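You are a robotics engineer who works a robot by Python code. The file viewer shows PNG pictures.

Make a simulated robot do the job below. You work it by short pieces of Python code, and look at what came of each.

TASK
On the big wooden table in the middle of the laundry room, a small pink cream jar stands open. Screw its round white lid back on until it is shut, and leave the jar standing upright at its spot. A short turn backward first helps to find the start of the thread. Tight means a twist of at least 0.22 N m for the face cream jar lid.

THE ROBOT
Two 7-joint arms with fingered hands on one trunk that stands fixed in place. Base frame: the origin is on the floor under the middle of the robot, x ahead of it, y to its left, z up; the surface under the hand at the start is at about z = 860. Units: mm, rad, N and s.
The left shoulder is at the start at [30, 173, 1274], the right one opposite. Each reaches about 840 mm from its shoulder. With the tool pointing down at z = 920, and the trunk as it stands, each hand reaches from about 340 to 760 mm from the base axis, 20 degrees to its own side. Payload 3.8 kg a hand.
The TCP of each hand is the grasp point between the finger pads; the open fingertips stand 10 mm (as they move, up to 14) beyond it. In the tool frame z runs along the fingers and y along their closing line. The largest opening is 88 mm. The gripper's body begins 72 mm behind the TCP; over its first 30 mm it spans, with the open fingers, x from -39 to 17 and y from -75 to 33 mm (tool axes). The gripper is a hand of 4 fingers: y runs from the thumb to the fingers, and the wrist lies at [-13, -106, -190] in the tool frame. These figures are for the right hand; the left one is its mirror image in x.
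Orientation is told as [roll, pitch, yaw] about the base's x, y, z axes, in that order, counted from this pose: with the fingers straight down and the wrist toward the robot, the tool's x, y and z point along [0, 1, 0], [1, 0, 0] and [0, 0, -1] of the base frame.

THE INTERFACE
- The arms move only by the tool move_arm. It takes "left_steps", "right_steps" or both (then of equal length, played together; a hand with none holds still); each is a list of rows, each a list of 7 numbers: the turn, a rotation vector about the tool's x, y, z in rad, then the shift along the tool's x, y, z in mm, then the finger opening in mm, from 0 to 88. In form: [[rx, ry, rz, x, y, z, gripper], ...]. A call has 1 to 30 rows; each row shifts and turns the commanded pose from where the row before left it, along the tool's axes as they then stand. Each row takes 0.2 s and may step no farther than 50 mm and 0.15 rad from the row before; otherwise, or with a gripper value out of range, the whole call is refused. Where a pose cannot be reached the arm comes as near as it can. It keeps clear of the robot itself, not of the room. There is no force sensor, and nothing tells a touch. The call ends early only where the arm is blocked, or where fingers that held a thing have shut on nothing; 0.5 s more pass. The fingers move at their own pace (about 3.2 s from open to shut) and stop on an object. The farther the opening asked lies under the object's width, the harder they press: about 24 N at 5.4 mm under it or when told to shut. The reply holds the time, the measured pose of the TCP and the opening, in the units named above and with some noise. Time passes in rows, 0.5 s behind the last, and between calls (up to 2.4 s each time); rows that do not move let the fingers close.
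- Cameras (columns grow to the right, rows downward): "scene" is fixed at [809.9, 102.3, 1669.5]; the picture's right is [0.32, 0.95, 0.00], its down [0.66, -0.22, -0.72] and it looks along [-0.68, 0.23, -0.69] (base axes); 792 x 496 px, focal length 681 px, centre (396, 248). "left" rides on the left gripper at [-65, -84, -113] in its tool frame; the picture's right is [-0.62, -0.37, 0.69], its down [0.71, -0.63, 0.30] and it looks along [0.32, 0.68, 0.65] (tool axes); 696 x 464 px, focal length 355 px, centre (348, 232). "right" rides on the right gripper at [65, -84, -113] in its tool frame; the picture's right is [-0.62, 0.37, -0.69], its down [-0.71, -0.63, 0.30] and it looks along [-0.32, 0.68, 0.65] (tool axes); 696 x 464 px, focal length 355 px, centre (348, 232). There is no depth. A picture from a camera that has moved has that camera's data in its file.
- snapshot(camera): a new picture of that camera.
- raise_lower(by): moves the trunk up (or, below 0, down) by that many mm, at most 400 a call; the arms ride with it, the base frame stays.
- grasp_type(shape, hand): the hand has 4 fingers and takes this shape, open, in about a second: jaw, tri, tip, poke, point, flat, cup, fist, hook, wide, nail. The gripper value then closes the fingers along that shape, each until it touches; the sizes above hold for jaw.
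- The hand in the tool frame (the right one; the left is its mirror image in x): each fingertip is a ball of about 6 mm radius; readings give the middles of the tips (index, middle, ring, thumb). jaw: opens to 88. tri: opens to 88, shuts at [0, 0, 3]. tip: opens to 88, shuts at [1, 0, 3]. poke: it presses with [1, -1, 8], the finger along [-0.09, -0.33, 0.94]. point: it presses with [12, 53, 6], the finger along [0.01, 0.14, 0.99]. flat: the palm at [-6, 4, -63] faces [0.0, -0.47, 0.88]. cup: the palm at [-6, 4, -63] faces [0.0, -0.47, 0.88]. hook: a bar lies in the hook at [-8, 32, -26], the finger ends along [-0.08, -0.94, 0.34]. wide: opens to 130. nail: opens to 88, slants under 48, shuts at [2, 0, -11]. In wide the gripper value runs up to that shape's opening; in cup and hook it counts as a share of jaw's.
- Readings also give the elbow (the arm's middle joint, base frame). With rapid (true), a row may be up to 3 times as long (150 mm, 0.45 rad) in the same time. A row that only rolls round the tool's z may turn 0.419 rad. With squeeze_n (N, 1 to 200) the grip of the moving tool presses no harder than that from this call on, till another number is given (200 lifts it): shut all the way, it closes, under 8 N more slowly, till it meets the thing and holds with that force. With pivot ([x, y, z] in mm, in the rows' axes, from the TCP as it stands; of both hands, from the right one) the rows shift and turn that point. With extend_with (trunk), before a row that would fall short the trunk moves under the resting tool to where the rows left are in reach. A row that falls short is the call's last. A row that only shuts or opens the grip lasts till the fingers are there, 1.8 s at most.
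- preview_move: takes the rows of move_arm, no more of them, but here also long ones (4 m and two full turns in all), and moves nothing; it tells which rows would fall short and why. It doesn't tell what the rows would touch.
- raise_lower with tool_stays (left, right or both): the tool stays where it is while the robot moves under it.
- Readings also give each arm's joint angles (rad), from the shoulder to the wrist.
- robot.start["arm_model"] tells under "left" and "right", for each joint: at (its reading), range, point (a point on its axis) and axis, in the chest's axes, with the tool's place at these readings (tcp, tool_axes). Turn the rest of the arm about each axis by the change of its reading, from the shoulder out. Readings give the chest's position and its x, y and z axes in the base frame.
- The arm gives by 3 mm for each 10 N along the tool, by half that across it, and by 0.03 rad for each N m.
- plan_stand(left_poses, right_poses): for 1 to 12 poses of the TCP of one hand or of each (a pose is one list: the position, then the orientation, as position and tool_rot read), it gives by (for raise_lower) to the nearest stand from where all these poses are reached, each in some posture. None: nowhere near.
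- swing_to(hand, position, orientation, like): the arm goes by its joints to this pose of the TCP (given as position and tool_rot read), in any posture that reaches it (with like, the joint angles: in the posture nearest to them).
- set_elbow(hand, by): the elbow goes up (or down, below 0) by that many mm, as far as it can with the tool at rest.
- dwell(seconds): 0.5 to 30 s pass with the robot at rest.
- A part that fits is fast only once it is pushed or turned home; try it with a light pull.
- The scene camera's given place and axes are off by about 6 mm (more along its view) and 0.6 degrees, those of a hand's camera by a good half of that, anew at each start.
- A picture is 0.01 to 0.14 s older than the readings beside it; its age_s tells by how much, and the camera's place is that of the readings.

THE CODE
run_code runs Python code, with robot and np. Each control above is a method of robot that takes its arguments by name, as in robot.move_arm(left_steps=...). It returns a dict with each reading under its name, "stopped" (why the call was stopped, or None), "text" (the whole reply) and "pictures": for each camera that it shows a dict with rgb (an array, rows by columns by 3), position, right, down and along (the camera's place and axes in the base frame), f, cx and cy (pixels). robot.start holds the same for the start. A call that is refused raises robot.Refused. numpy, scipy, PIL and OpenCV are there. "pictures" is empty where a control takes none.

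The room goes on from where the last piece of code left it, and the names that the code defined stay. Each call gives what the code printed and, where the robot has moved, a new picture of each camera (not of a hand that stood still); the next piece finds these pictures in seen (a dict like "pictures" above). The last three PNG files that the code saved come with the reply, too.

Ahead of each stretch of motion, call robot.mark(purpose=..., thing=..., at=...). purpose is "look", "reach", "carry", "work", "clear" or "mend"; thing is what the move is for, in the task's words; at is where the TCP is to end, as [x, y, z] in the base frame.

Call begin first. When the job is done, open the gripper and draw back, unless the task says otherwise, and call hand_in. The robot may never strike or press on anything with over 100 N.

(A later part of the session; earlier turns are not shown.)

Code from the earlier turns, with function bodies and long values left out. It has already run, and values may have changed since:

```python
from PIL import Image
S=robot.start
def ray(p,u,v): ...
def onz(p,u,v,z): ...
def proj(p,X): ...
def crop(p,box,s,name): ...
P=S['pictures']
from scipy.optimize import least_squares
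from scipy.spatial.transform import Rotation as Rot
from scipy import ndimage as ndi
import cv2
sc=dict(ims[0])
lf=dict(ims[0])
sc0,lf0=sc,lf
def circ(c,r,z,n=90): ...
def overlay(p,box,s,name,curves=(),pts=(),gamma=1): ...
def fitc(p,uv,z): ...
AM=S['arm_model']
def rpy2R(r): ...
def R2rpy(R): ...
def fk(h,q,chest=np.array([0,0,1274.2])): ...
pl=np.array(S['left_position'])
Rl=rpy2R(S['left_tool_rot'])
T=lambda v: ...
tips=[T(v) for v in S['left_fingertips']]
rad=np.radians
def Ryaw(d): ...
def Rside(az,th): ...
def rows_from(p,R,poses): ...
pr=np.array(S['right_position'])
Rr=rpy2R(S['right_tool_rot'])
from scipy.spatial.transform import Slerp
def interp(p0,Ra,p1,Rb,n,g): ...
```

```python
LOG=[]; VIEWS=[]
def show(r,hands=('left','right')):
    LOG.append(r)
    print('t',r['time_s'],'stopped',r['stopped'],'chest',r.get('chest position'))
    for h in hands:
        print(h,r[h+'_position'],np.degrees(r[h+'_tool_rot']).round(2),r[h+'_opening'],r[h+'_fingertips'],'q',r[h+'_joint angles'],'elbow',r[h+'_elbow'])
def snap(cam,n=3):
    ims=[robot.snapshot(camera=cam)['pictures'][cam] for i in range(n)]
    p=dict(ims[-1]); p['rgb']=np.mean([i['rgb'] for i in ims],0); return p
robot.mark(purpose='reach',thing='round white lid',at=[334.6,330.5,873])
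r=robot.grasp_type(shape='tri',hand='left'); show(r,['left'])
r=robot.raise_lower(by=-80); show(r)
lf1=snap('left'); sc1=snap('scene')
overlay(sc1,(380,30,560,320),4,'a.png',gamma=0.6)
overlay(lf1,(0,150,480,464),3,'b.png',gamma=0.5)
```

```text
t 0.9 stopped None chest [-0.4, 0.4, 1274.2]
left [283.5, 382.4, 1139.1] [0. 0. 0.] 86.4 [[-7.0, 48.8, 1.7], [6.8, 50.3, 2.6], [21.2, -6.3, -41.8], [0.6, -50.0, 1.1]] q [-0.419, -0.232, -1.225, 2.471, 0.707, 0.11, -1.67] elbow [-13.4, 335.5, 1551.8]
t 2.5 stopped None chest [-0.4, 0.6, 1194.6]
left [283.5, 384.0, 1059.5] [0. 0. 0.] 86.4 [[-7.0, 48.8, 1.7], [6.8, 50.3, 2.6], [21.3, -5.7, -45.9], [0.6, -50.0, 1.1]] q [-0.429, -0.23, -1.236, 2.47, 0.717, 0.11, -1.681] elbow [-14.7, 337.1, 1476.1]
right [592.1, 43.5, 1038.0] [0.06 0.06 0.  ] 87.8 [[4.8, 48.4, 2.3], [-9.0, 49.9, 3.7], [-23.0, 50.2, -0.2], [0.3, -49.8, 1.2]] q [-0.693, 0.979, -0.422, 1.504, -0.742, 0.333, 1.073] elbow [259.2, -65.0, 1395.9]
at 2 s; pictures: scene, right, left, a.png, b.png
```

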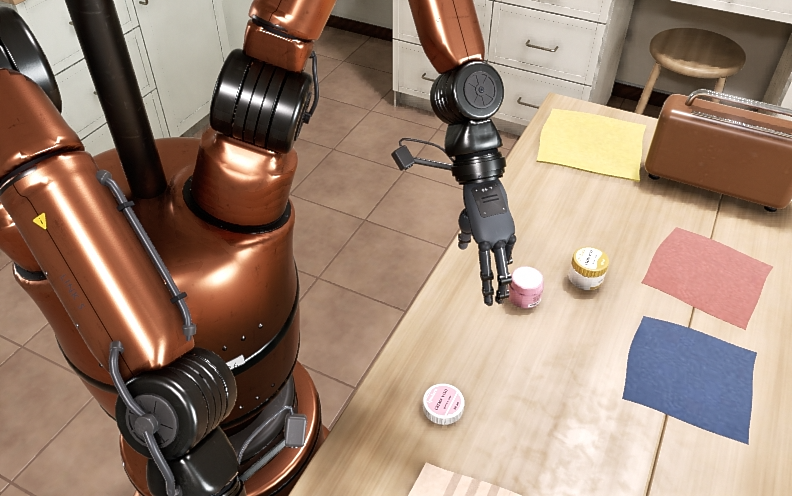

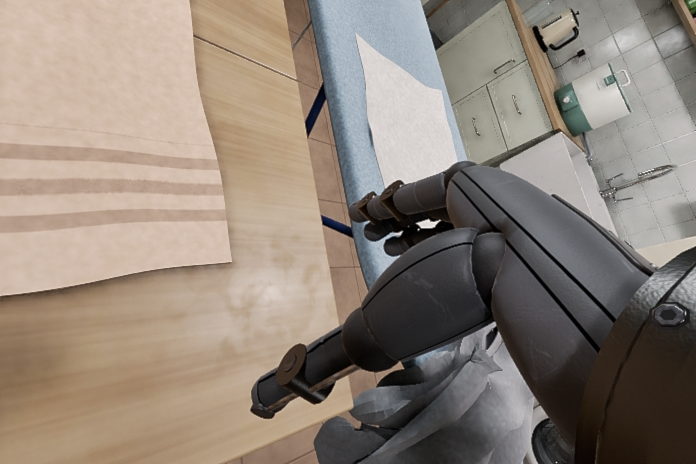

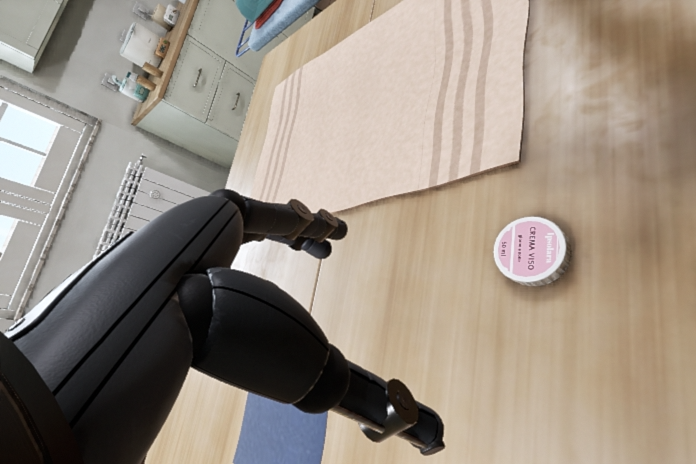

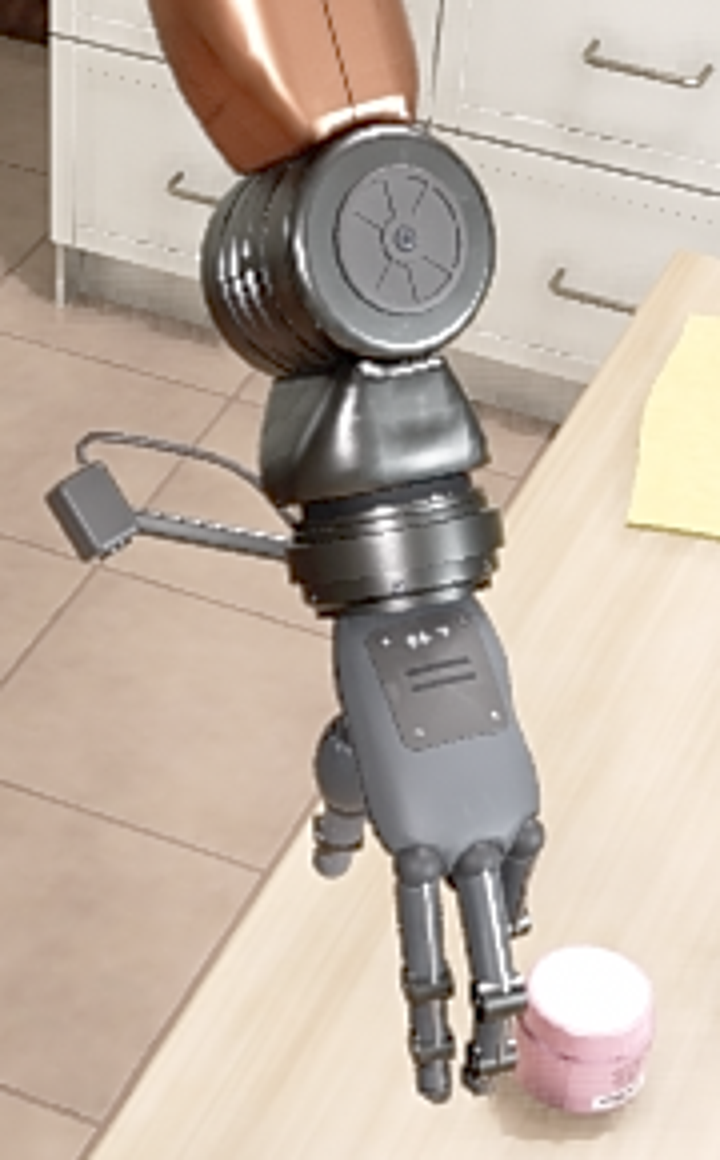

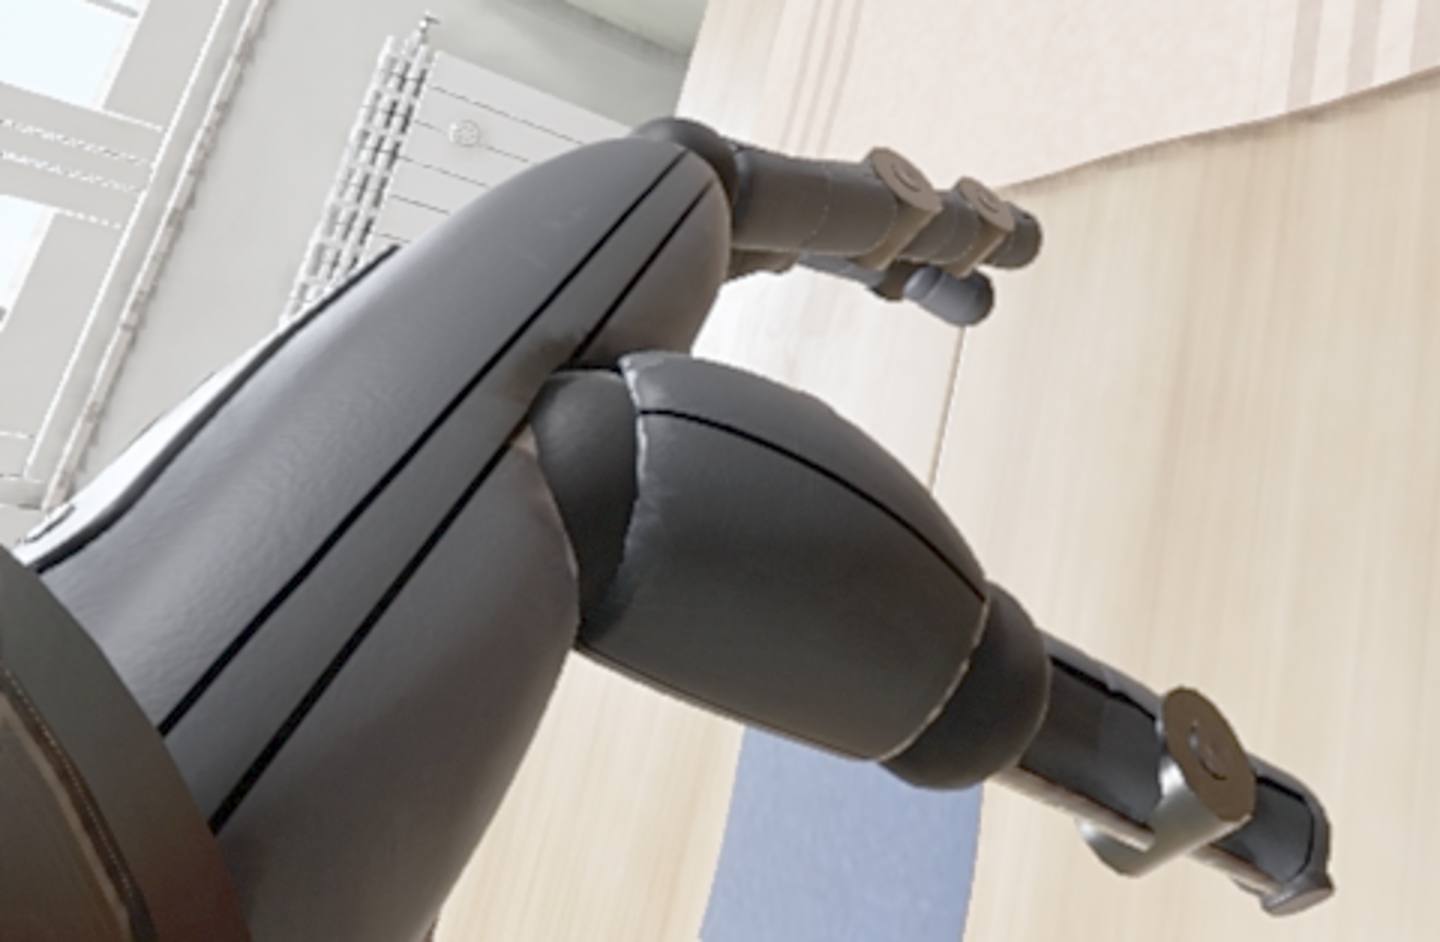

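```python
def cur(h,r=None):
    r=r or LOG[-1]; return np.array(r[h+'_position'],float),rpy2R(r[h+'_tool_rot'])
CMD={h:cur(h) for h in ('left','right')}
def move(left=None,right=None,**kw):
    a={}
    for h,ps in (('left',left),('right',right)):
        if ps: a[h+'_steps']=rows_from(*CMD[h],ps)
    r=robot.move_arm(**a,**kw)
    for h,ps in (('left',left),('right',right)):
        if ps: CMD[h]=(np.array(ps[-1][0],float),ps[-1][1])
    show(r,[h for h,ps in (('left',left),('right',right)) if ps])
    if r['stopped']: print(r['text'])
    return r
def ease(n): 
    t=np.linspace(0,1,n+1)[1:]; return 0.5*t+0.5*(3*t*t-2*t**3)
p0=CMD['left'][0]; p1=np.array([334.6,330.5,915])
ps=[(p0+(p1-p0)*np.array([1-(1-t)**1.5,1-(1-t)**1.5,t]),Ryaw(70*t),88-14*t) for t in ease(11)]
r=move(left=ps)
lf2=snap('left'); sc2=snap('scene')
print(r['text'])
```

```text
t 3.5 stopped None chest [-0.3, 0.4, 1194.5]
left [296.8, 370.1, 1031.5] [-0.23  0.11 13.06] 79.3 [[-7.0, 48.1, 1.5], [6.9, 49.0, 3.0], [21.3, -5.7, -45.9], [-0.3, -49.1, 1.0]] q [-0.897, -0.363, -1.55, 2.56, 0.791, -0.311, -1.548] elbow [-11.5, 380.7, 1441.4]
time_s: 3.5
left_position: [296.8, 370.1, 1031.5]
left_tool_rot: [-0.004, 0.002, 0.228]
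left_opening: 79.3
left_shape: tri
left_fingertips: [[-7.0, 48.1, 1.5], [6.9, 49.0, 3.0], [21.3, -5.7, -45.9], [-0.3, -49.1, 1.0]]
left_joint angles: [-0.897, -0.363, -1.55, 2.56, 0.791, -0.311, -1.548]
left_elbow: [-11.5, 380.7, 1441.4]
left hand out of reach, approached as far as the arm can: row 3 (row 3: joint 4 at its end (1 is at the shoulder); short by 7.0 mm and 0.052 rad)
right_position: [592.5, 43.8, 1036.2]
right_tool_rot: [0.001, 0.001, 0.0]
right_opening: 87.8
right_shape: jaw
right_fingertips: [[4.8, 48.4, 2.3], [-9.0, 49.9, 3.7], [-23.0, 50.2, -0.2], [0.3, -49.8, 1.2]]
right_joint angles: [-0.695, 0.981, -0.424, 1.508, -0.742, 0.332, 1.075]
right_elbow: [255.8, -62.8, 1399.4]
left joints allow a turn about the tool's z of: [3.84, 0.0]
trunk travel left (down, up): [-201.0, 389.0]
chest position: [-0.3, 0.4, 1194.5]
chest axes: [[1.0, 0.0, -0.0002], [0.0, 1.0, 0.0], [0.0002, 0.0, 1.0]]
at 4 s; pictures: scene, left
```

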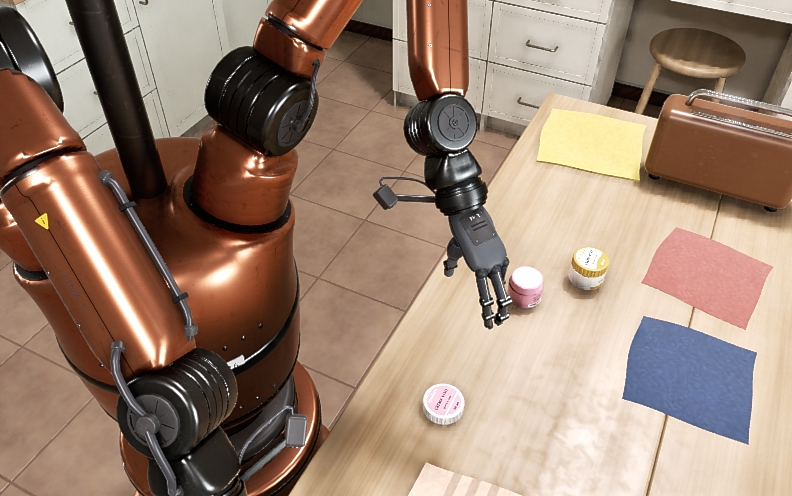

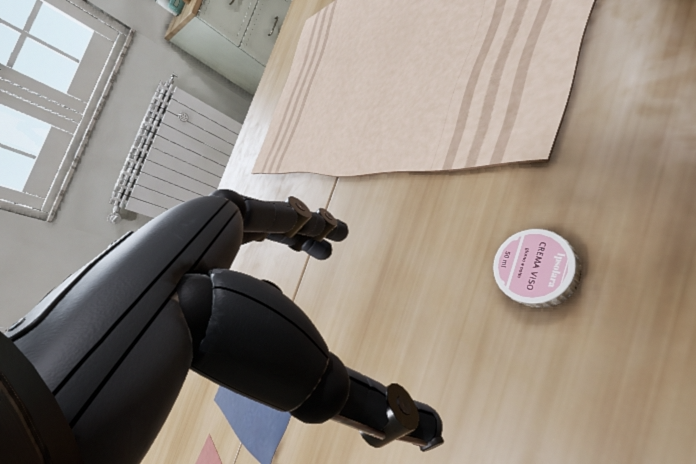

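```python
CMD['left']=cur('left')
print(robot.preview_move(left_steps=[[0,0,0,0,0,0,80]])['text'])
p,R=cur('left'); print([(p+R@np.array(t)).round(1) for t in LOG[-1]['left_fingertips']])
def wd(ps): return [round(np.linalg.norm(q+Q@np.array([13,-106,-190])-[29.7,173.3,1194.8])) for q,Q,g in ps]
print(wd([(p,R,0)]))
def prev(left=None,right=None,**kw):
    a={h+'_steps':rows_from(*CMD[h],ps) for h,ps in (('left',left),('right',right)) if ps}
    t=robot.preview_move(**a,**kw)['text']; print(t[:600]); return t.startswith('every row')
p1=np.array([334.6,330.5,905])
for Y in (20,40,64):
    ps=[(p+(p1-p)*np.array([1-(1-t)**2,1-(1-t)**2,t]),Ryaw(13+(Y-13)*t**1.5),74) for t in ease(10)]
    print(Y,wd(ps)); prev(left=ps+[((334.6,330.5,873),Ryaw(Y),74)])
```

```text
every row is in reach
left fingertips at the last pose, as now bent (base frame): [[345.0, 374.0, 1030.0], [343.0, 388.0, 1029.0], [286.0, 389.0, 1078.0], [249.0, 359.0, 1031.0]]
[array([ 345.2,  374.1, 1029.9]), array([ 343. ,  387.9, 1028.4]), array([ 286.5,  389.8, 1077.3]), array([ 249. ,  358.7, 1030.6])]
[248]
20 [246, 244, 244, 244, 246, 248, 251, 255, 258, 261]
left hand would fall short: row 3 (row 3: joint 4 at its end (1 is at the shoulder); short by 17.0 mm and 0.017 rad; another posture of the arm reaches the last pose; with extend_with the robot looks for a place from which the rows are in reach)
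left fingertips at the last pose, as now bent (base frame): [[382.0, 341.0, 872.0], [378.0, 354.0, 871.0], [322.0, 349.0, 920.0], [288.0, 314.0, 873.0]]
40 [245, 243, 241, 240, 240, 242, 245, 249, 254, 257]
left hand would fall short: row 2, 4, 6 (row 2: joint 4 at its end (1 is at the shoulder); short by 7.0 mm and 0.017 rad; another posture of the arm reaches the last pose; with extend_with the robot looks for a place from which the rows are in reach)
left fingertips at the last pose, as now bent (base frame): [[376.0, 357.0, 872.0], [368.0, 368.0, 871.0], [316.0, 343.0, 920.0], [297.0, 300.0, 873.0]]
64 [245, 241, 238, 236, 236, 240, 247, 257, 266, 275]
left hand would fall short: row 2, 3, 4, 5, 6, 7 (row 2: joint 4 at its end (1 is at the shoulder); short by 14.0 mm and 0.035 rad; another posture of the arm reaches the last pose; with extend_with the robot looks for a place from which the rows are in reach)
left fingertips at the last pose, as now bent (base frame): [[362.0, 371.0, 872.0], [350.0, 378.0, 871.0], [313.0, 335.0, 920.0], [313.0, 287.0, 872.0]]
at 4 s; pictures: scene
```

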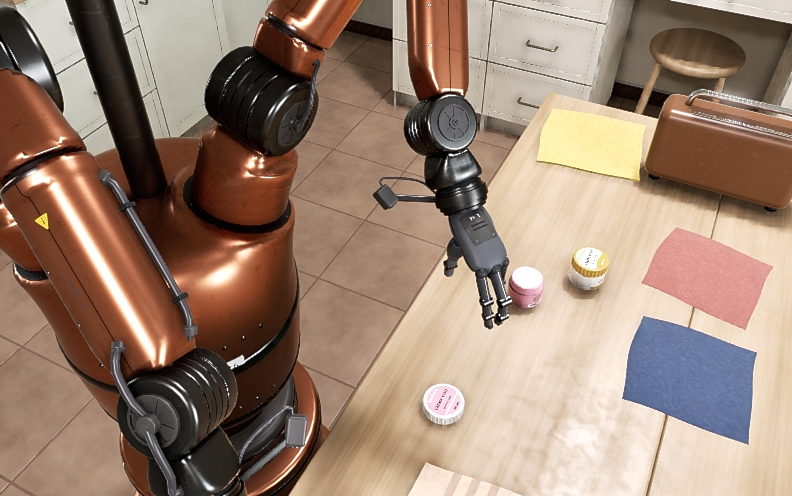

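```python
Y=75; u=np.array([np.cos(rad(32)),np.sin(rad(32)),0])
ps=[(p+(p1-p)*np.array([1-(1-t)**1.5,1-(1-t)**1.5,t])+u*18*np.sin(np.pi*t**0.8),Ryaw(13+(Y-13)*t),74) for t in ease(10)]
print(wd(ps))
if prev(left=ps+[((334.6,330.5,873),Ryaw(Y),74)]):
    r=move(left=ps); print(r['text'])
    lf3=snap('left'); sc3=snap('scene')
    overlay(lf3,(300,200,696,464),3,'a.png',[circ((334.6,331),27.5,877),circ((334.6,331),27.5,860)])
```

```text
[247, 246, 247, 248, 252, 259, 266, 275, 283, 289]
every row is in reach
left fingertips at the last pose, as now bent (base frame): [[354.0, 376.0, 872.0], [340.0, 380.0, 871.0], [313.0, 331.0, 920.0], [322.0, 284.0, 872.0]]
t 6.0 stopped None chest [-0.2, 0.6, 1194.5]
left [336.3, 331.6, 904.2] [-6.000e-02 -1.100e-01  7.511e+01] 72.8 [[-7.8, 43.4, 2.6], [7.1, 43.9, 3.2], [21.3, -5.7, -45.9], [-0.1, -42.6, 2.6]] q [-1.944, -1.093, -2.176, 2.409, 0.934, -1.682, -0.578] elbow [165.0, 471.2, 1223.7]
time_s: 6.0
left_position: [336.3, 331.6, 904.2]
left_tool_rot: [-0.001, -0.002, 1.311]
left_opening: 72.8
left_shape: tri
left_fingertips: [[-7.8, 43.4, 2.6], [7.1, 43.9, 3.2], [21.3, -5.7, -45.9], [-0.1, -42.6, 2.6]]
left_joint angles: [-1.944, -1.093, -2.176, 2.409, 0.934, -1.682, -0.578]
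left_elbow: [165.0, 471.2, 1223.7]
right_position: [592.5, 44.1, 1036.0]
right_tool_rot: [0.001, 0.001, 0.0]
right_opening: 87.8
right_shape: jaw
right_fingertips: [[4.8, 48.4, 2.3], [-9.0, 49.9, 3.7], [-23.0, 50.2, -0.2], [0.3, -49.8, 1.2]]
right_joint angles: [-0.695, 0.981, -0.424, 1.508, -0.742, 0.332, 1.075]
right_elbow: [255.8, -62.8, 1399.4]
left joints allow a turn about the tool's z of: [4.014, -4.363]
trunk travel left (down, up): [-201.0, 389.0]
chest position: [-0.2, 0.6, 1194.5]
chest axes: [[1.0, 0.0, -0.0002], [0.0, 1.0, -0.0002], [0.0002, 0.0002, 1.0]]
at 6 s; pictures: scene, left, a.png
```

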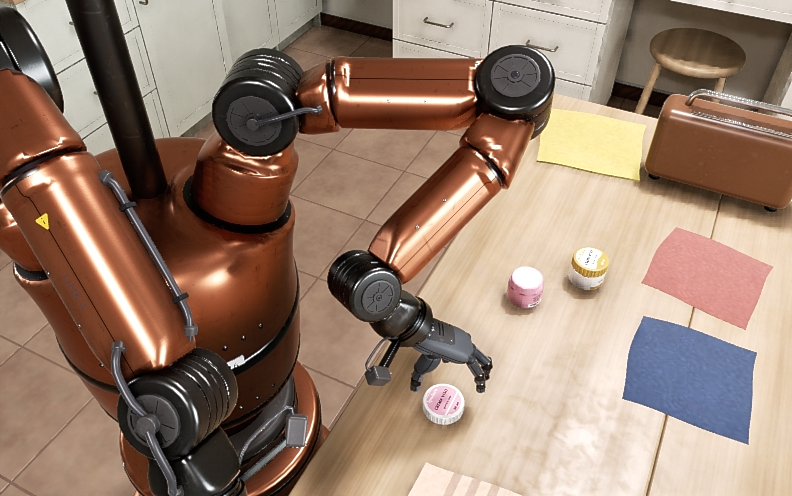

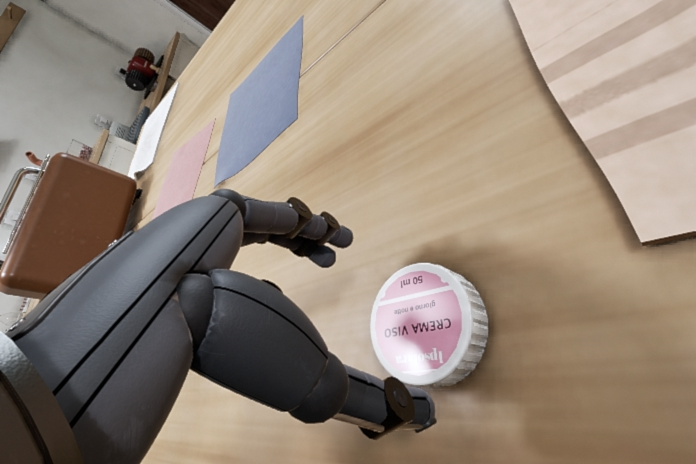

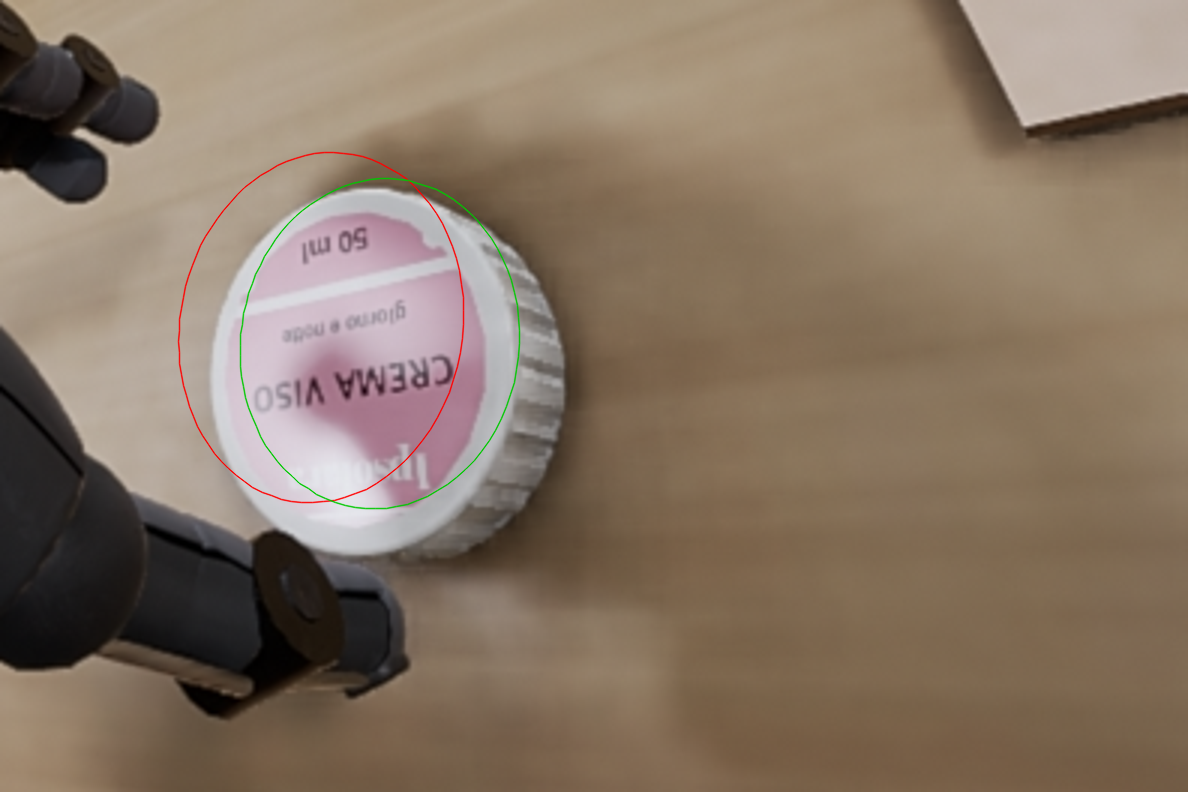

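```python
def gridcrop(p,box,s,name,gamma=1,step=10):
    a=(np.asarray(p['rgb'],float)/255)**gamma*255
    im=Image.fromarray(a.astype(np.uint8)).crop(box); im=np.array(im.resize((im.width*s,im.height*s),Image.BICUBIC))
    if name: Image.fromarray(im).save(name)
    return im
a=np.vstack([np.hstack([gridcrop(v,(280,200,370,285),8,None,0.5) for v in pair]) for pair in ((lf0,lf1),(lf2,lf3))]); Image.fromarray(a).save('a.png')
gridcrop(sc3,(395,340,505,435),12,'b.png',0.7);
gridcrop(lf3,(360,250,500,400),8,'c.png',1);
```

```text
at 6 s; pictures: a.png, b.png, c.png
```

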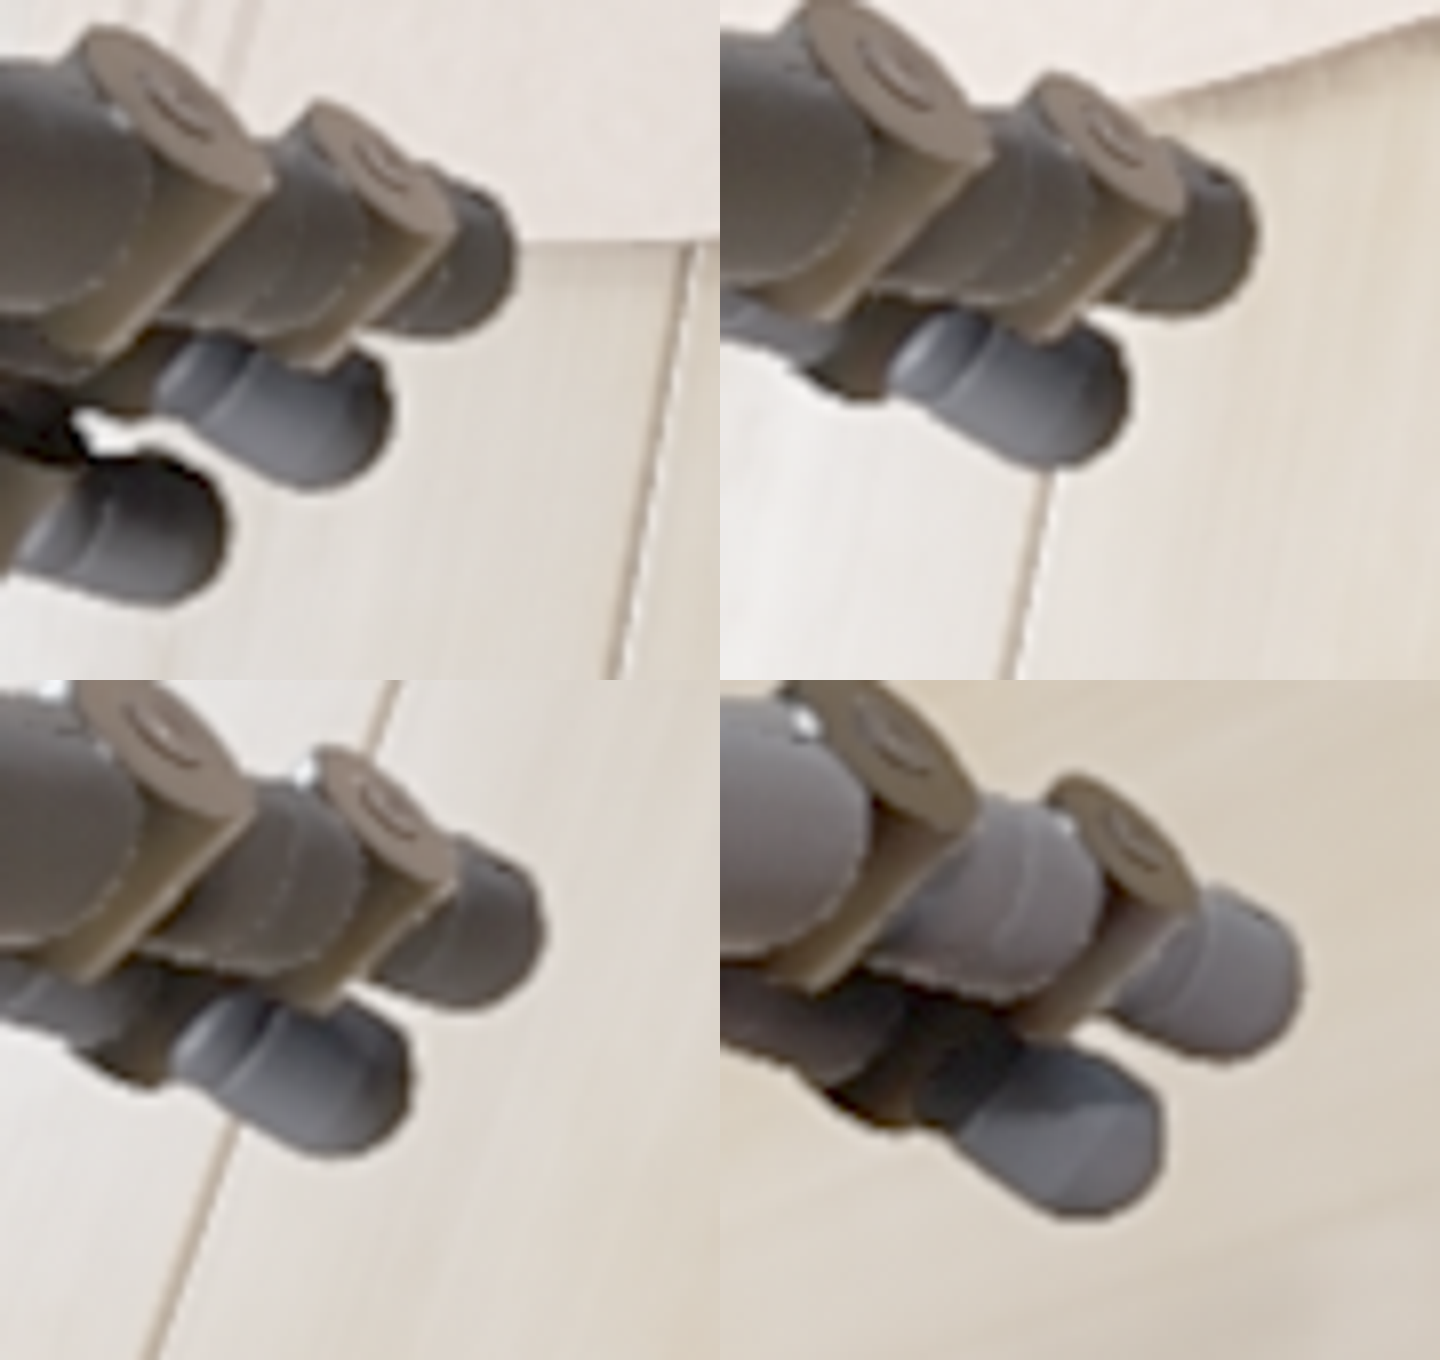

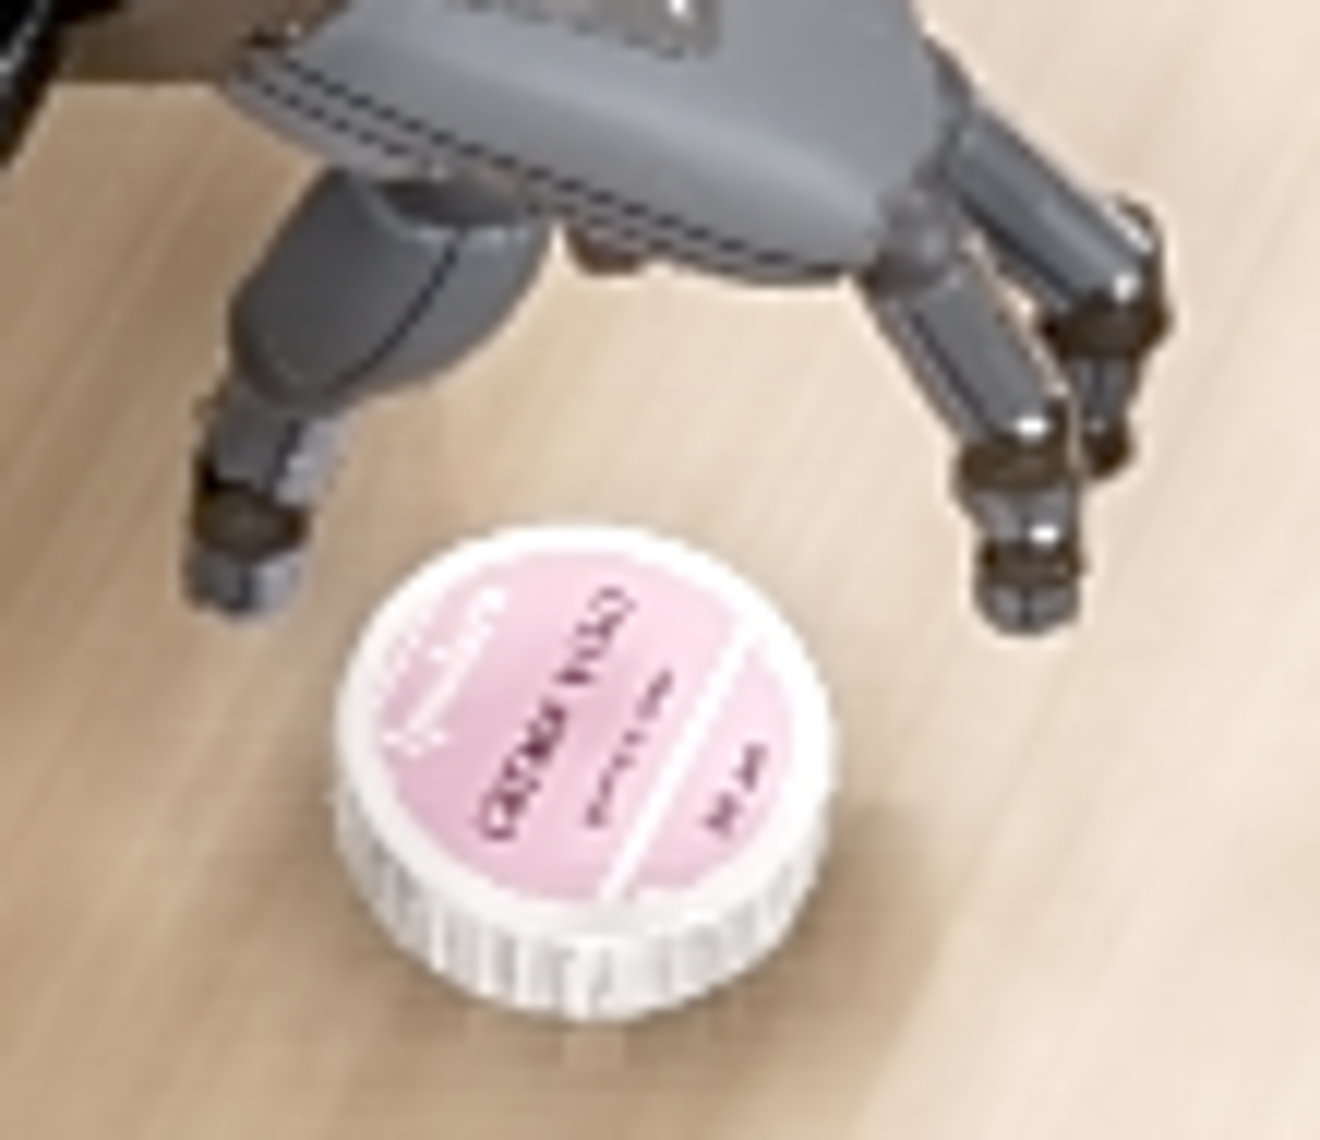

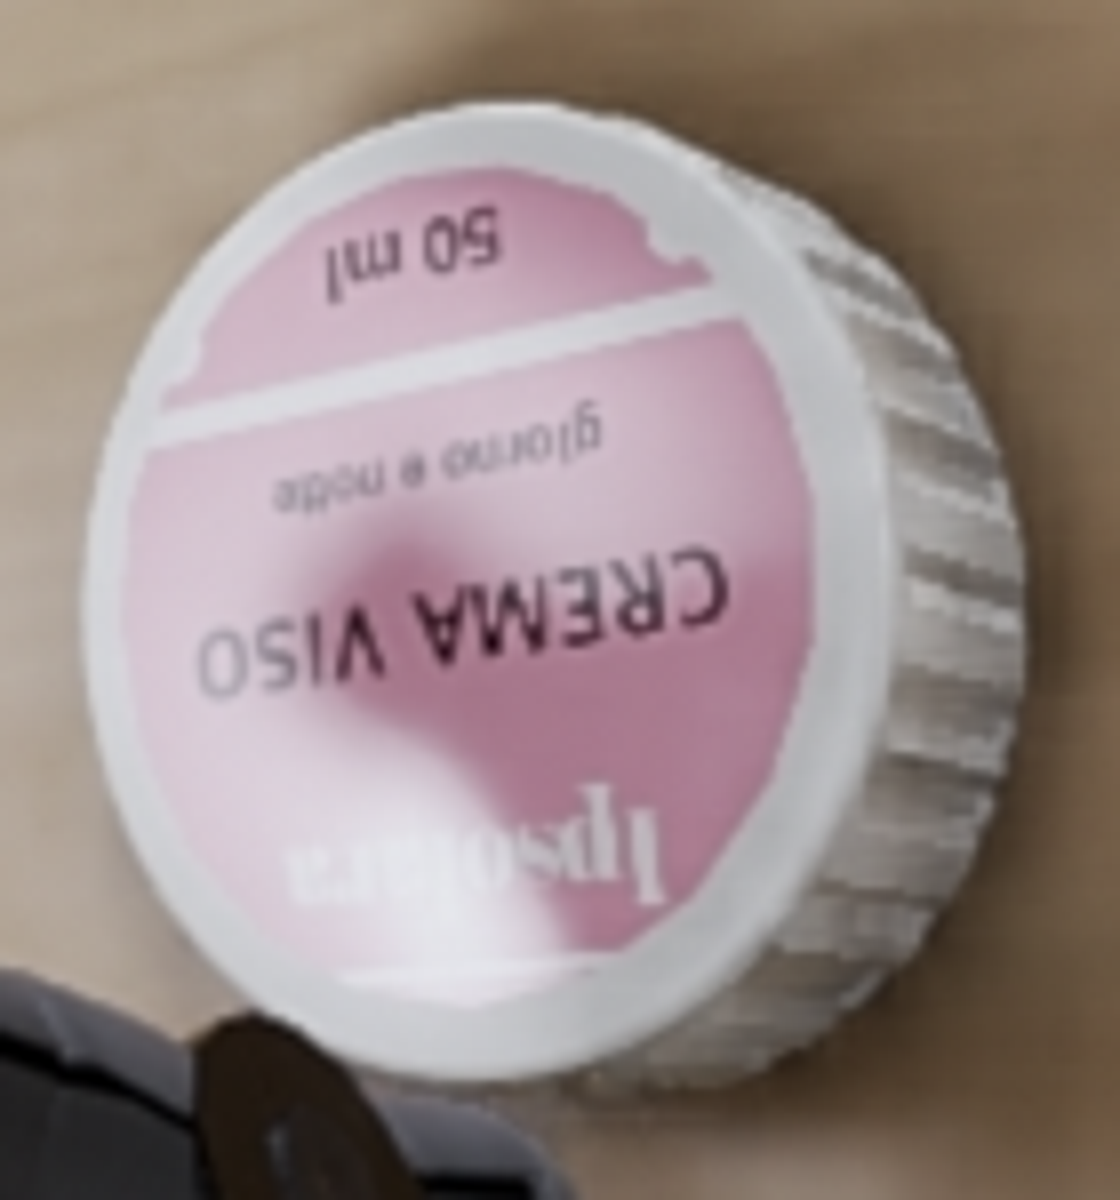

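```python
def adj(p,x):
    """x: shift (3) and rotation (3) in the camera's own axes"""
    A=np.c_[p['right'],p['down'],p['along']]; U,_,Vt=np.linalg.svd(A); A=U@Vt
    B=A@Rot.from_rotvec(x[3:6]).as_matrix(); q=dict(p)
    q['position']=np.array(p['position'])+A@x[:3]; q['right'],q['down'],q['along']=B.T; return q
def rays(p,uv):
    uv=np.atleast_2d(uv); d=p['along']+np.outer((uv[:,0]-p['cx'])/p['f'],p['right'])+np.outer((uv[:,1]-p['cy'])/p['f'],p['down'])
    return d/np.linalg.norm(d,axis=1)[:,None]
def onzs(p,uv,z):
    d=rays(p,uv); return p['position']+d*((z-p['position'][2])/d[:,2])[:,None]
def edges(ch,uv,w=3,sign=-1):
    t=np.gradient(uv,axis=0); n=np.c_[t[:,1],-t[:,0]]; n/=np.linalg.norm(n,axis=1)[:,None]
    if np.mean(np.sum(n*(uv-uv.mean(0)),1))<0: n=-n
    s=np.arange(-w,w+.01,0.1); out=[]; st=[]
    for a,b in zip(uv,n):
        q=a+np.outer(s,b)-0.5; v=ndi.map_coordinates(ch,[q[:,1],q[:,0]],order=1)
        g=sign*ndi.gaussian_filter1d(v,5,order=1,mode='nearest'); i=np.argmax(g); out.append(a+s[i]*b); st.append(g[i]*10)
    return np.array(out),np.array(st)
LV=[lf0,lf1,lf2,lf3]; LR=[S,LOG[1],LOG[2],LOG[3]]
cen=[(558,272),(530,247),(534,266),(421,323)]
LE=[]
for v,c in zip(LV,cen):
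    c3=onz(v,*c,877); a=[c3[0],c3[1],27.8]
    if v is lf3: a=fitc(v,np.array([(520,100),(80,610),(890,530),(470,1085),(200,290),(780,250),(170,880),(770,880)])/8+[360,250],877)[0]
    for w in (4,2):
        e,st=edges(v['rgb'][...,2].astype(float),proj(v,circ(a[:2],a[2],877,49)[:-1]),w); a,m=fitc(v,e[st>12],877)
    print(a,m,(st>12).sum()); LE.append(e[st>12])
SE,st=edges(sc3['rgb'][...,2].astype(float),proj(sc3,circ((334.5,329),27.6,877,49)[:-1]),2); SE=SE[st>12]; print(fitc(sc3,SE,877))
# features
sift=cv2.SIFT_create(contrastThreshold=0.02)
mask=np.full((464,696),255,np.uint8); cv2.fillPoly(mask,[np.array([(0,320),(200,180),(365,195),(365,280),(330,300),(460,390),(460,464),(0,464)])],0)
KD=[sift.detectAndCompute(cv2.cvtColor(v['rgb'].astype(np.uint8),cv2.COLOR_RGB2GRAY),mask) for v in LV]
def epi(a,b,ua,ub):
    da,db=rays(a,ua),rays(b,ub); t=b['position']-a['position']; t=t/np.linalg.norm(t)
    na=np.cross(t,da); nb=np.cross(t,db); return np.sum(na*db,1)/np.sqrt((np.sum(na**2,1)+np.sum(nb**2,1))/2)*355
MM=[]
for i in range(4):
    for j in range(i+1,4):
        m=[a for a,b in cv2.BFMatcher().knnMatch(KD[i][1],KD[j][1],k=2) if a.distance<0.7*b.distance]
        if not m: continue
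        ua=np.array([KD[i][0][k.queryIdx].pt for k in m])+.25; ub=np.array([KD[j][0][k.trainIdx].pt for k in m])+.25
        ok=np.abs(epi(LV[i],LV[j],ua,ub))<15; print(i,j,len(m),ok.sum())
        if ok.sum()>4: MM.append((i,j,ua[ok],ub[ok]))
def tipW(r,k,h='left'):
    p,R=cur(h,r); return p+R@np.array(r[h+'_fingertips'][k])
o=np.array([280,200])
TL=[(0,0,o+np.array([432,254])/8,.7),(0,1,o+np.array([313,409])/8,.7),(0,2,o+np.array([153,528])/8,.7),(1,0,o+np.array([454,233])/8,.7),(1,1,o+np.array([330,388])/8,.7),(3,0,o+np.array([496,296])/8,1),(3,1,o+np.array([363,457])/8,1),(0,3,np.array([425,429.3]),3)]
TS=[(3,3,np.array([242,565])/12+[395,340]),(3,0,np.array([1027,590])/12+[395,340])]+[(0,k,np.array(u)/5+[380,0]) for k,u in enumerate([(584,1272),(643,1263),(702,1241),(438,990)])]
for v,r in zip(LV,LR):
    p,R=cur('left',r); print('cam in tool',(R.T@(v['position']-p)).round(2),(R.T@v['along']).round(4),(R.T@v['right']).round(4))
def res(x,parts=False):
    V=[adj(v,x[:6]) for v in LV]; s=adj(sc3,x[6:12]); c=x[12:15]; rr=x[15]; o={}
    o['prior']=np.r_[x[:3]/4,x[3:6]/0.007,x[6:9]/[6,6,10],x[9:12]/0.01]
    o['lid']=np.concatenate([(np.linalg.norm(onzs(v,e,c[2])[:,:2]-c[:2],axis=1)-rr)/1.0 for v,e in zip(V+[s],LE+[SE])])
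    o['tl']=np.concatenate([(proj(V[i],tipW(LR[i],k))-u)/w for i,k,u,w in TL])
    o['ts']=np.concatenate([(proj(s,tipW(LR[i],k))-u)/0.6 for i,k,u in TS])
    o['epi']=np.concatenate([epi(V[i],V[j],a,b)/(0.5*np.sqrt(max(1,len(a)/5))) for i,j,a,b in MM])
    return o if parts else np.concatenate(list(o.values()))
sol=least_squares(res,np.r_[np.zeros(12),334,330,877,27.5],loss='soft_l1',x_scale=np.r_[1,1,1,.003,.003,.003,1,1,1,.003,.003,.003,1,1,1,1])
X=sol.x; print(X.round(4)); print(np.sqrt(np.diag(np.linalg.inv(sol.jac.T@sol.jac))).round(4))
for k,v in res(X,True).items(): print(k,np.sqrt(np.mean(v**2)).round(2),v.round(1) if len(v)<20 else '')
XL,XS=X[:6],X[6:12]; LID=X[12:15]
overlay(adj(lf3,XL),(360,250,500,400),8,'c.png',[circ(LID,X[15],LID[2]),circ(LID,X[15]+.5,LID[2]-16)])
```

```text
[334.3 331.2  27.7] 0.52 48
[333.3 331.1  27.6] 0.83 48
[333.6 328.7  27.7] 0.65 48
[334.1 320.4  27.2] 0.73 45
(array([334.9, 329.1,  28. ]), np.float64(1.27))
0 1 179 168
0 2 121 102
0 3 14 4
1 2 140 117
1 3 14 4
2 3 14 3
cam in tool [ -65.   -84.9 -111.2] [0.3244 0.6836 0.6538] [-0.6196 -0.3686  0.6929]
cam in tool [ -65.9  -85.  -111. ] [0.3249 0.6832 0.6541] [-0.6205 -0.368   0.6925]
cam in tool [ -67.04  -84.87 -112.86] [0.3267 0.6829 0.6533] [-0.6192 -0.3676  0.6938]
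cam in tool [ -63.41  -85.7  -112.31] [0.3265 0.6847 0.6516] [-0.6182 -0.3668  0.6952]
[-3.671000e-01 -7.287500e+00 -1.380800e+00  2.900000e-03 -1.100000e-03
 -2.800000e-03 -3.002700e+00 -3.981600e+00 -6.494100e+00 -8.200000e-03
 -4.000000e-04 -4.500000e-03  3.402222e+02  3.248978e+02  8.776187e+02
  2.794750e+01]
[6.4020e-01 9.4300e-01 1.1058e+00 4.6000e-03 2.7000e-03 4.9000e-03
 4.2715e+00 3.6079e+00 3.5129e+00 4.3000e-03 5.2000e-03 4.0000e-03
 4.8750e-01 4.7820e-01 6.2860e-01 1.2320e-01]
prior 0.69 [-0.1 -1.8 -0.3  0.4 -0.2 -0.4 -0.5 -0.7 -0.6 -0.8 -0.  -0.4]
lid 0.44 
tl 2.35 [ 0.4  0.6 -1.5 -2.   1.6  1.3 -3.5  3.4 -3.3 -0.   3.5 -2.8  3.2 -3.2
 -1.3  0.2]
ts 1.42 [ 2.7  2.9  1.1  2.3  0.   0.1  0.1 -0.3 -1.  -0.6  0.6 -0. ]
epi 0.9
at 6 s; pictures: c.png
```

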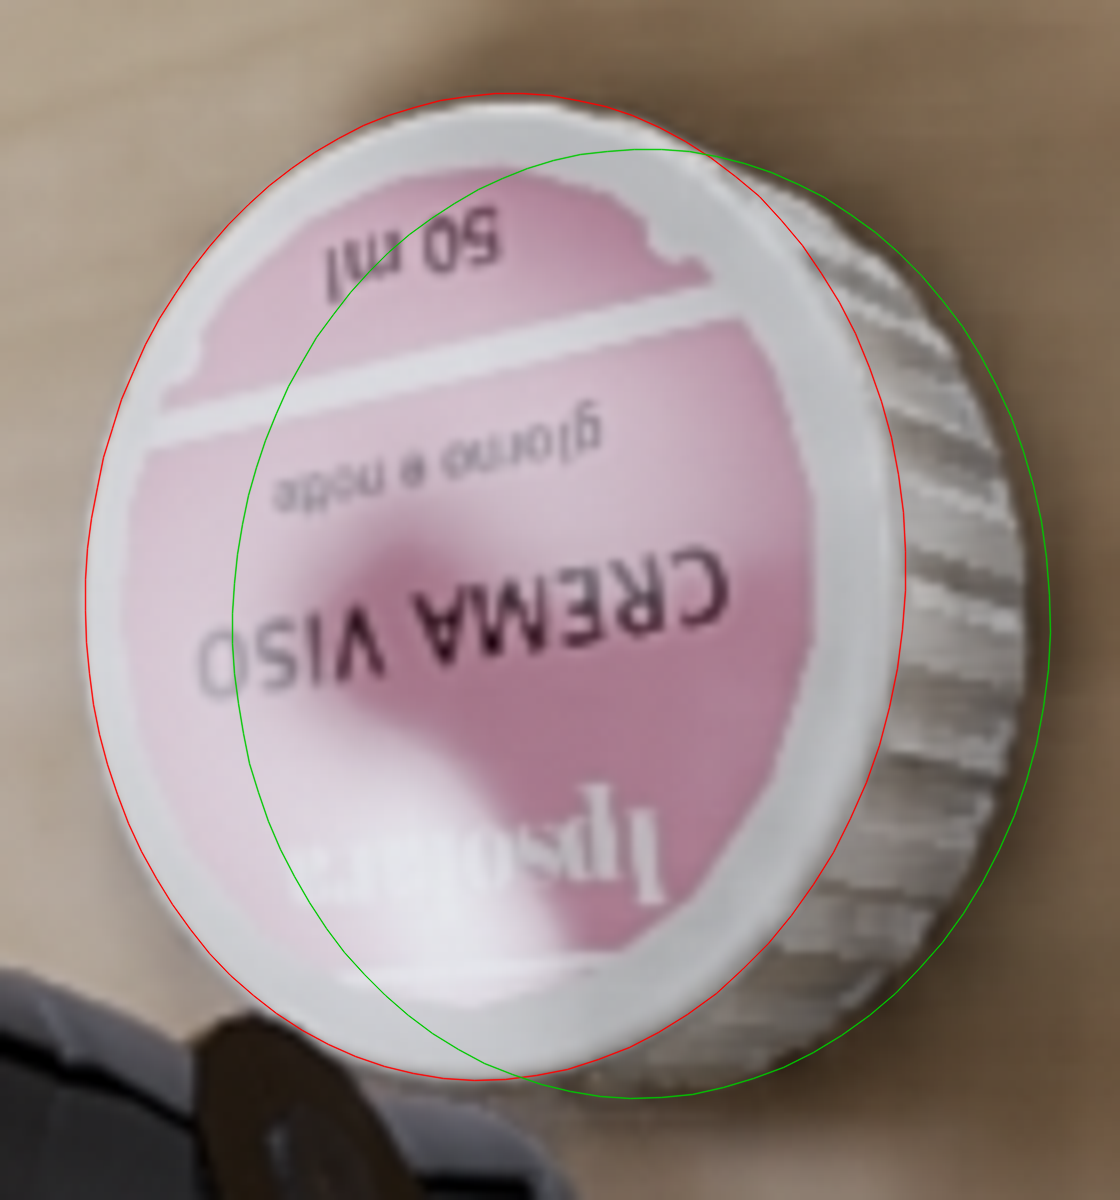

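```python
MC={'left':np.array([-65,-84.3,-112.6]),'right':np.array([65,-84.3,-112.6])}
def orth(A): U,_,Vt=np.linalg.svd(A); return U@Vt
def camR(p): return orth(np.c_[p['right'],p['down'],p['along']])
MA={'left':orth(np.mean([cur('left',r)[1].T@camR(v) for v,r in zip(LV,LR)],0)),'right':orth(cur('right',S)[1].T@camR(P['right']))}
print(MA)
def toolc(v,h='left'):
    R=camR(v)@MA[h].T; return v['position']-R@MC[h],R
def fromread(v,r,h='left'):
    p,R=cur(h,r); q=dict(v); q['position']=p+R@MC[h]; q['right'],q['down'],q['along']=(R@MA[h]).T; return q
for v,r in zip(LV,LR):
    print(toolc(v)[0].round(1),np.degrees(R2rpy(toolc(v)[1])).round(2),r['left_position'],fk('left',r['left_joint angles'],np.array(r['chest position']))[0].round(1))
print(toolc(seen['left'])[0], toolc(snap('left',1))[0], toolc(LOG[-1]['pictures']['left'])[0] if LOG[-1]['pictures'] else None)
for name,VV in (('cam',LV),('read',[fromread(v,r) for v,r in zip(LV,LR)])):
    def tw(i,k):
        p,R=toolc(VV[i]); return p+R@np.array(LR[i]['left_fingertips'][k])
    def res(x,parts=False):
        V=[adj(v,x[:6]) for v in VV]; s=adj(sc3,x[6:12]); c=x[12:15]; rr=x[15]; o={}
        o['prior']=np.r_[x[:3]/4,x[3:6]/0.007,x[6:9]/[6,6,10],x[9:12]/0.01]
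        o['lid']=np.concatenate([(np.linalg.norm(onzs(v,e,c[2])[:,:2]-c[:2],axis=1)-rr)/1.0 for v,e in zip(V+[s],LE+[SE])])
        o['tl']=np.concatenate([(proj(V[i],tw(i,k))-u)/w for i,k,u,w in TL])
        o['ts']=np.concatenate([(proj(s,tw(i,k))-u)/0.6 for i,k,u in TS])
        o['epi']=np.concatenate([epi(V[i],V[j],a,b)/(0.5*np.sqrt(max(1,len(a)/5))) for i,j,a,b in MM])
        return o if parts else np.concatenate(list(o.values()))
    sol=least_squares(res,np.r_[np.zeros(12),334,330,877,27.5],loss='soft_l1',x_scale=np.r_[1,1,1,.003,.003,.003,1,1,1,.003,.003,.003,1,1,1,1])
    np.set_printoptions(suppress=True,linewidth=160)
    print(name,sol.cost,sol.x.round(4))
    for k,v in res(sol.x,True).items(): print(' ',k,np.sqrt(np.mean(v**2)).round(2),np.median(np.abs(v)).round(3),v.round(1) if len(v)<20 else '')
    if name=='cam': X=sol.x
XL,XS=X[:6],X[6:12]; LID=X[12:15]
overlay(adj(lf3,XL),(360,250,500,400),8,'c.png',[circ(LID,X[15],LID[2]),circ(LID,X[15],LID[2]-15)])
```

```text
{'left': array([[-0.61939616,  0.71436219,  0.32563025],
       [-0.36774372, -0.63045737,  0.68358471],
       [ 0.69362307,  0.30366126,  0.65320508]]), 'right': array([[-0.61948708, -0.71396826, -0.32632053],
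       [ 0.36695131, -0.63085315,  0.68364541],
       [-0.69396146,  0.30376575,  0.65279696]])}
[ 282.9  382.3 1137.6] [-0.05  0.03 -0.06] [283.5, 382.5, 1139.1] [ 281.7  383.7 1139.1]
[ 282.7  383.  1057.8] [-0.08  0.03  0.01] [283.5, 384.0, 1059.5] [ 281.9  384.2 1059.1]
[ 296.5  368.1 1031.8] [-0.19  0.15 13.12] [296.8, 370.1, 1031.5] [ 295.8  370.5 1031.7]
[334.3 330.9 904.1] [ 3.00e-02 -2.10e-01  7.51e+01] [336.3, 331.6, 904.2] [334.4 331.3 905.2]
[334.29926569 330.88410207 904.14068209] [334.29926569 330.88410207 904.14068209] None
cam 101.31839594884133 [  0.3136  -5.7669  -0.6501   0.0071   0.0011   0.0004  -2.9511  -3.4322  -4.7523  -0.0085  -0.0009  -0.0049 339.6593 324.7717 876.0362  27.9576]
  prior 0.64 0.484 [ 0.1 -1.4 -0.2  1.   0.2  0.1 -0.5 -0.6 -0.5 -0.8 -0.1 -0.5]
  lid 0.43 0.279 
  tl 1.16 0.677 [ 1.2  0.4 -0.7 -2.   2.4  1.5 -0.7  2.2 -0.5 -0.9  0.1 -0.3 -0.1 -0.6 -0.7  0.1]
  ts 0.61 0.173 [ 1.5  0.7 -0.   0.1  0.   0.1  0.1 -0.2 -1.  -0.5  0.7 -0.2]
  epi 0.9 0.198 
read 86.21337416518767 [  0.2173  -7.0711  -0.8556   0.0001   0.0021   0.0055  -5.999   -4.5226 -10.8067  -0.01     0.0026  -0.0119 340.3558 327.0626 873.3689  28.284 ]
  prior 0.87 0.769 [ 0.1 -1.8 -0.2  0.   0.3  0.8 -1.  -0.8 -1.1 -1.   0.3 -1.2]
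  lid 0.29 0.19 
  tl 1.18 0.635 [ 1.1  0.5 -0.7 -1.9  2.5  1.6 -0.9  2.3 -0.5 -0.8  0.  -0.2 -0.1 -0.5 -0.5  0. ]
  ts 0.73 0.45 [ 1.1  0.5 -1.1  0.6 -0.1 -0.1 -0.1 -0.3 -1.3 -0.4  1.2 -0.1]
  epi 0.84 0.15
at 6 s; pictures: c.png
```

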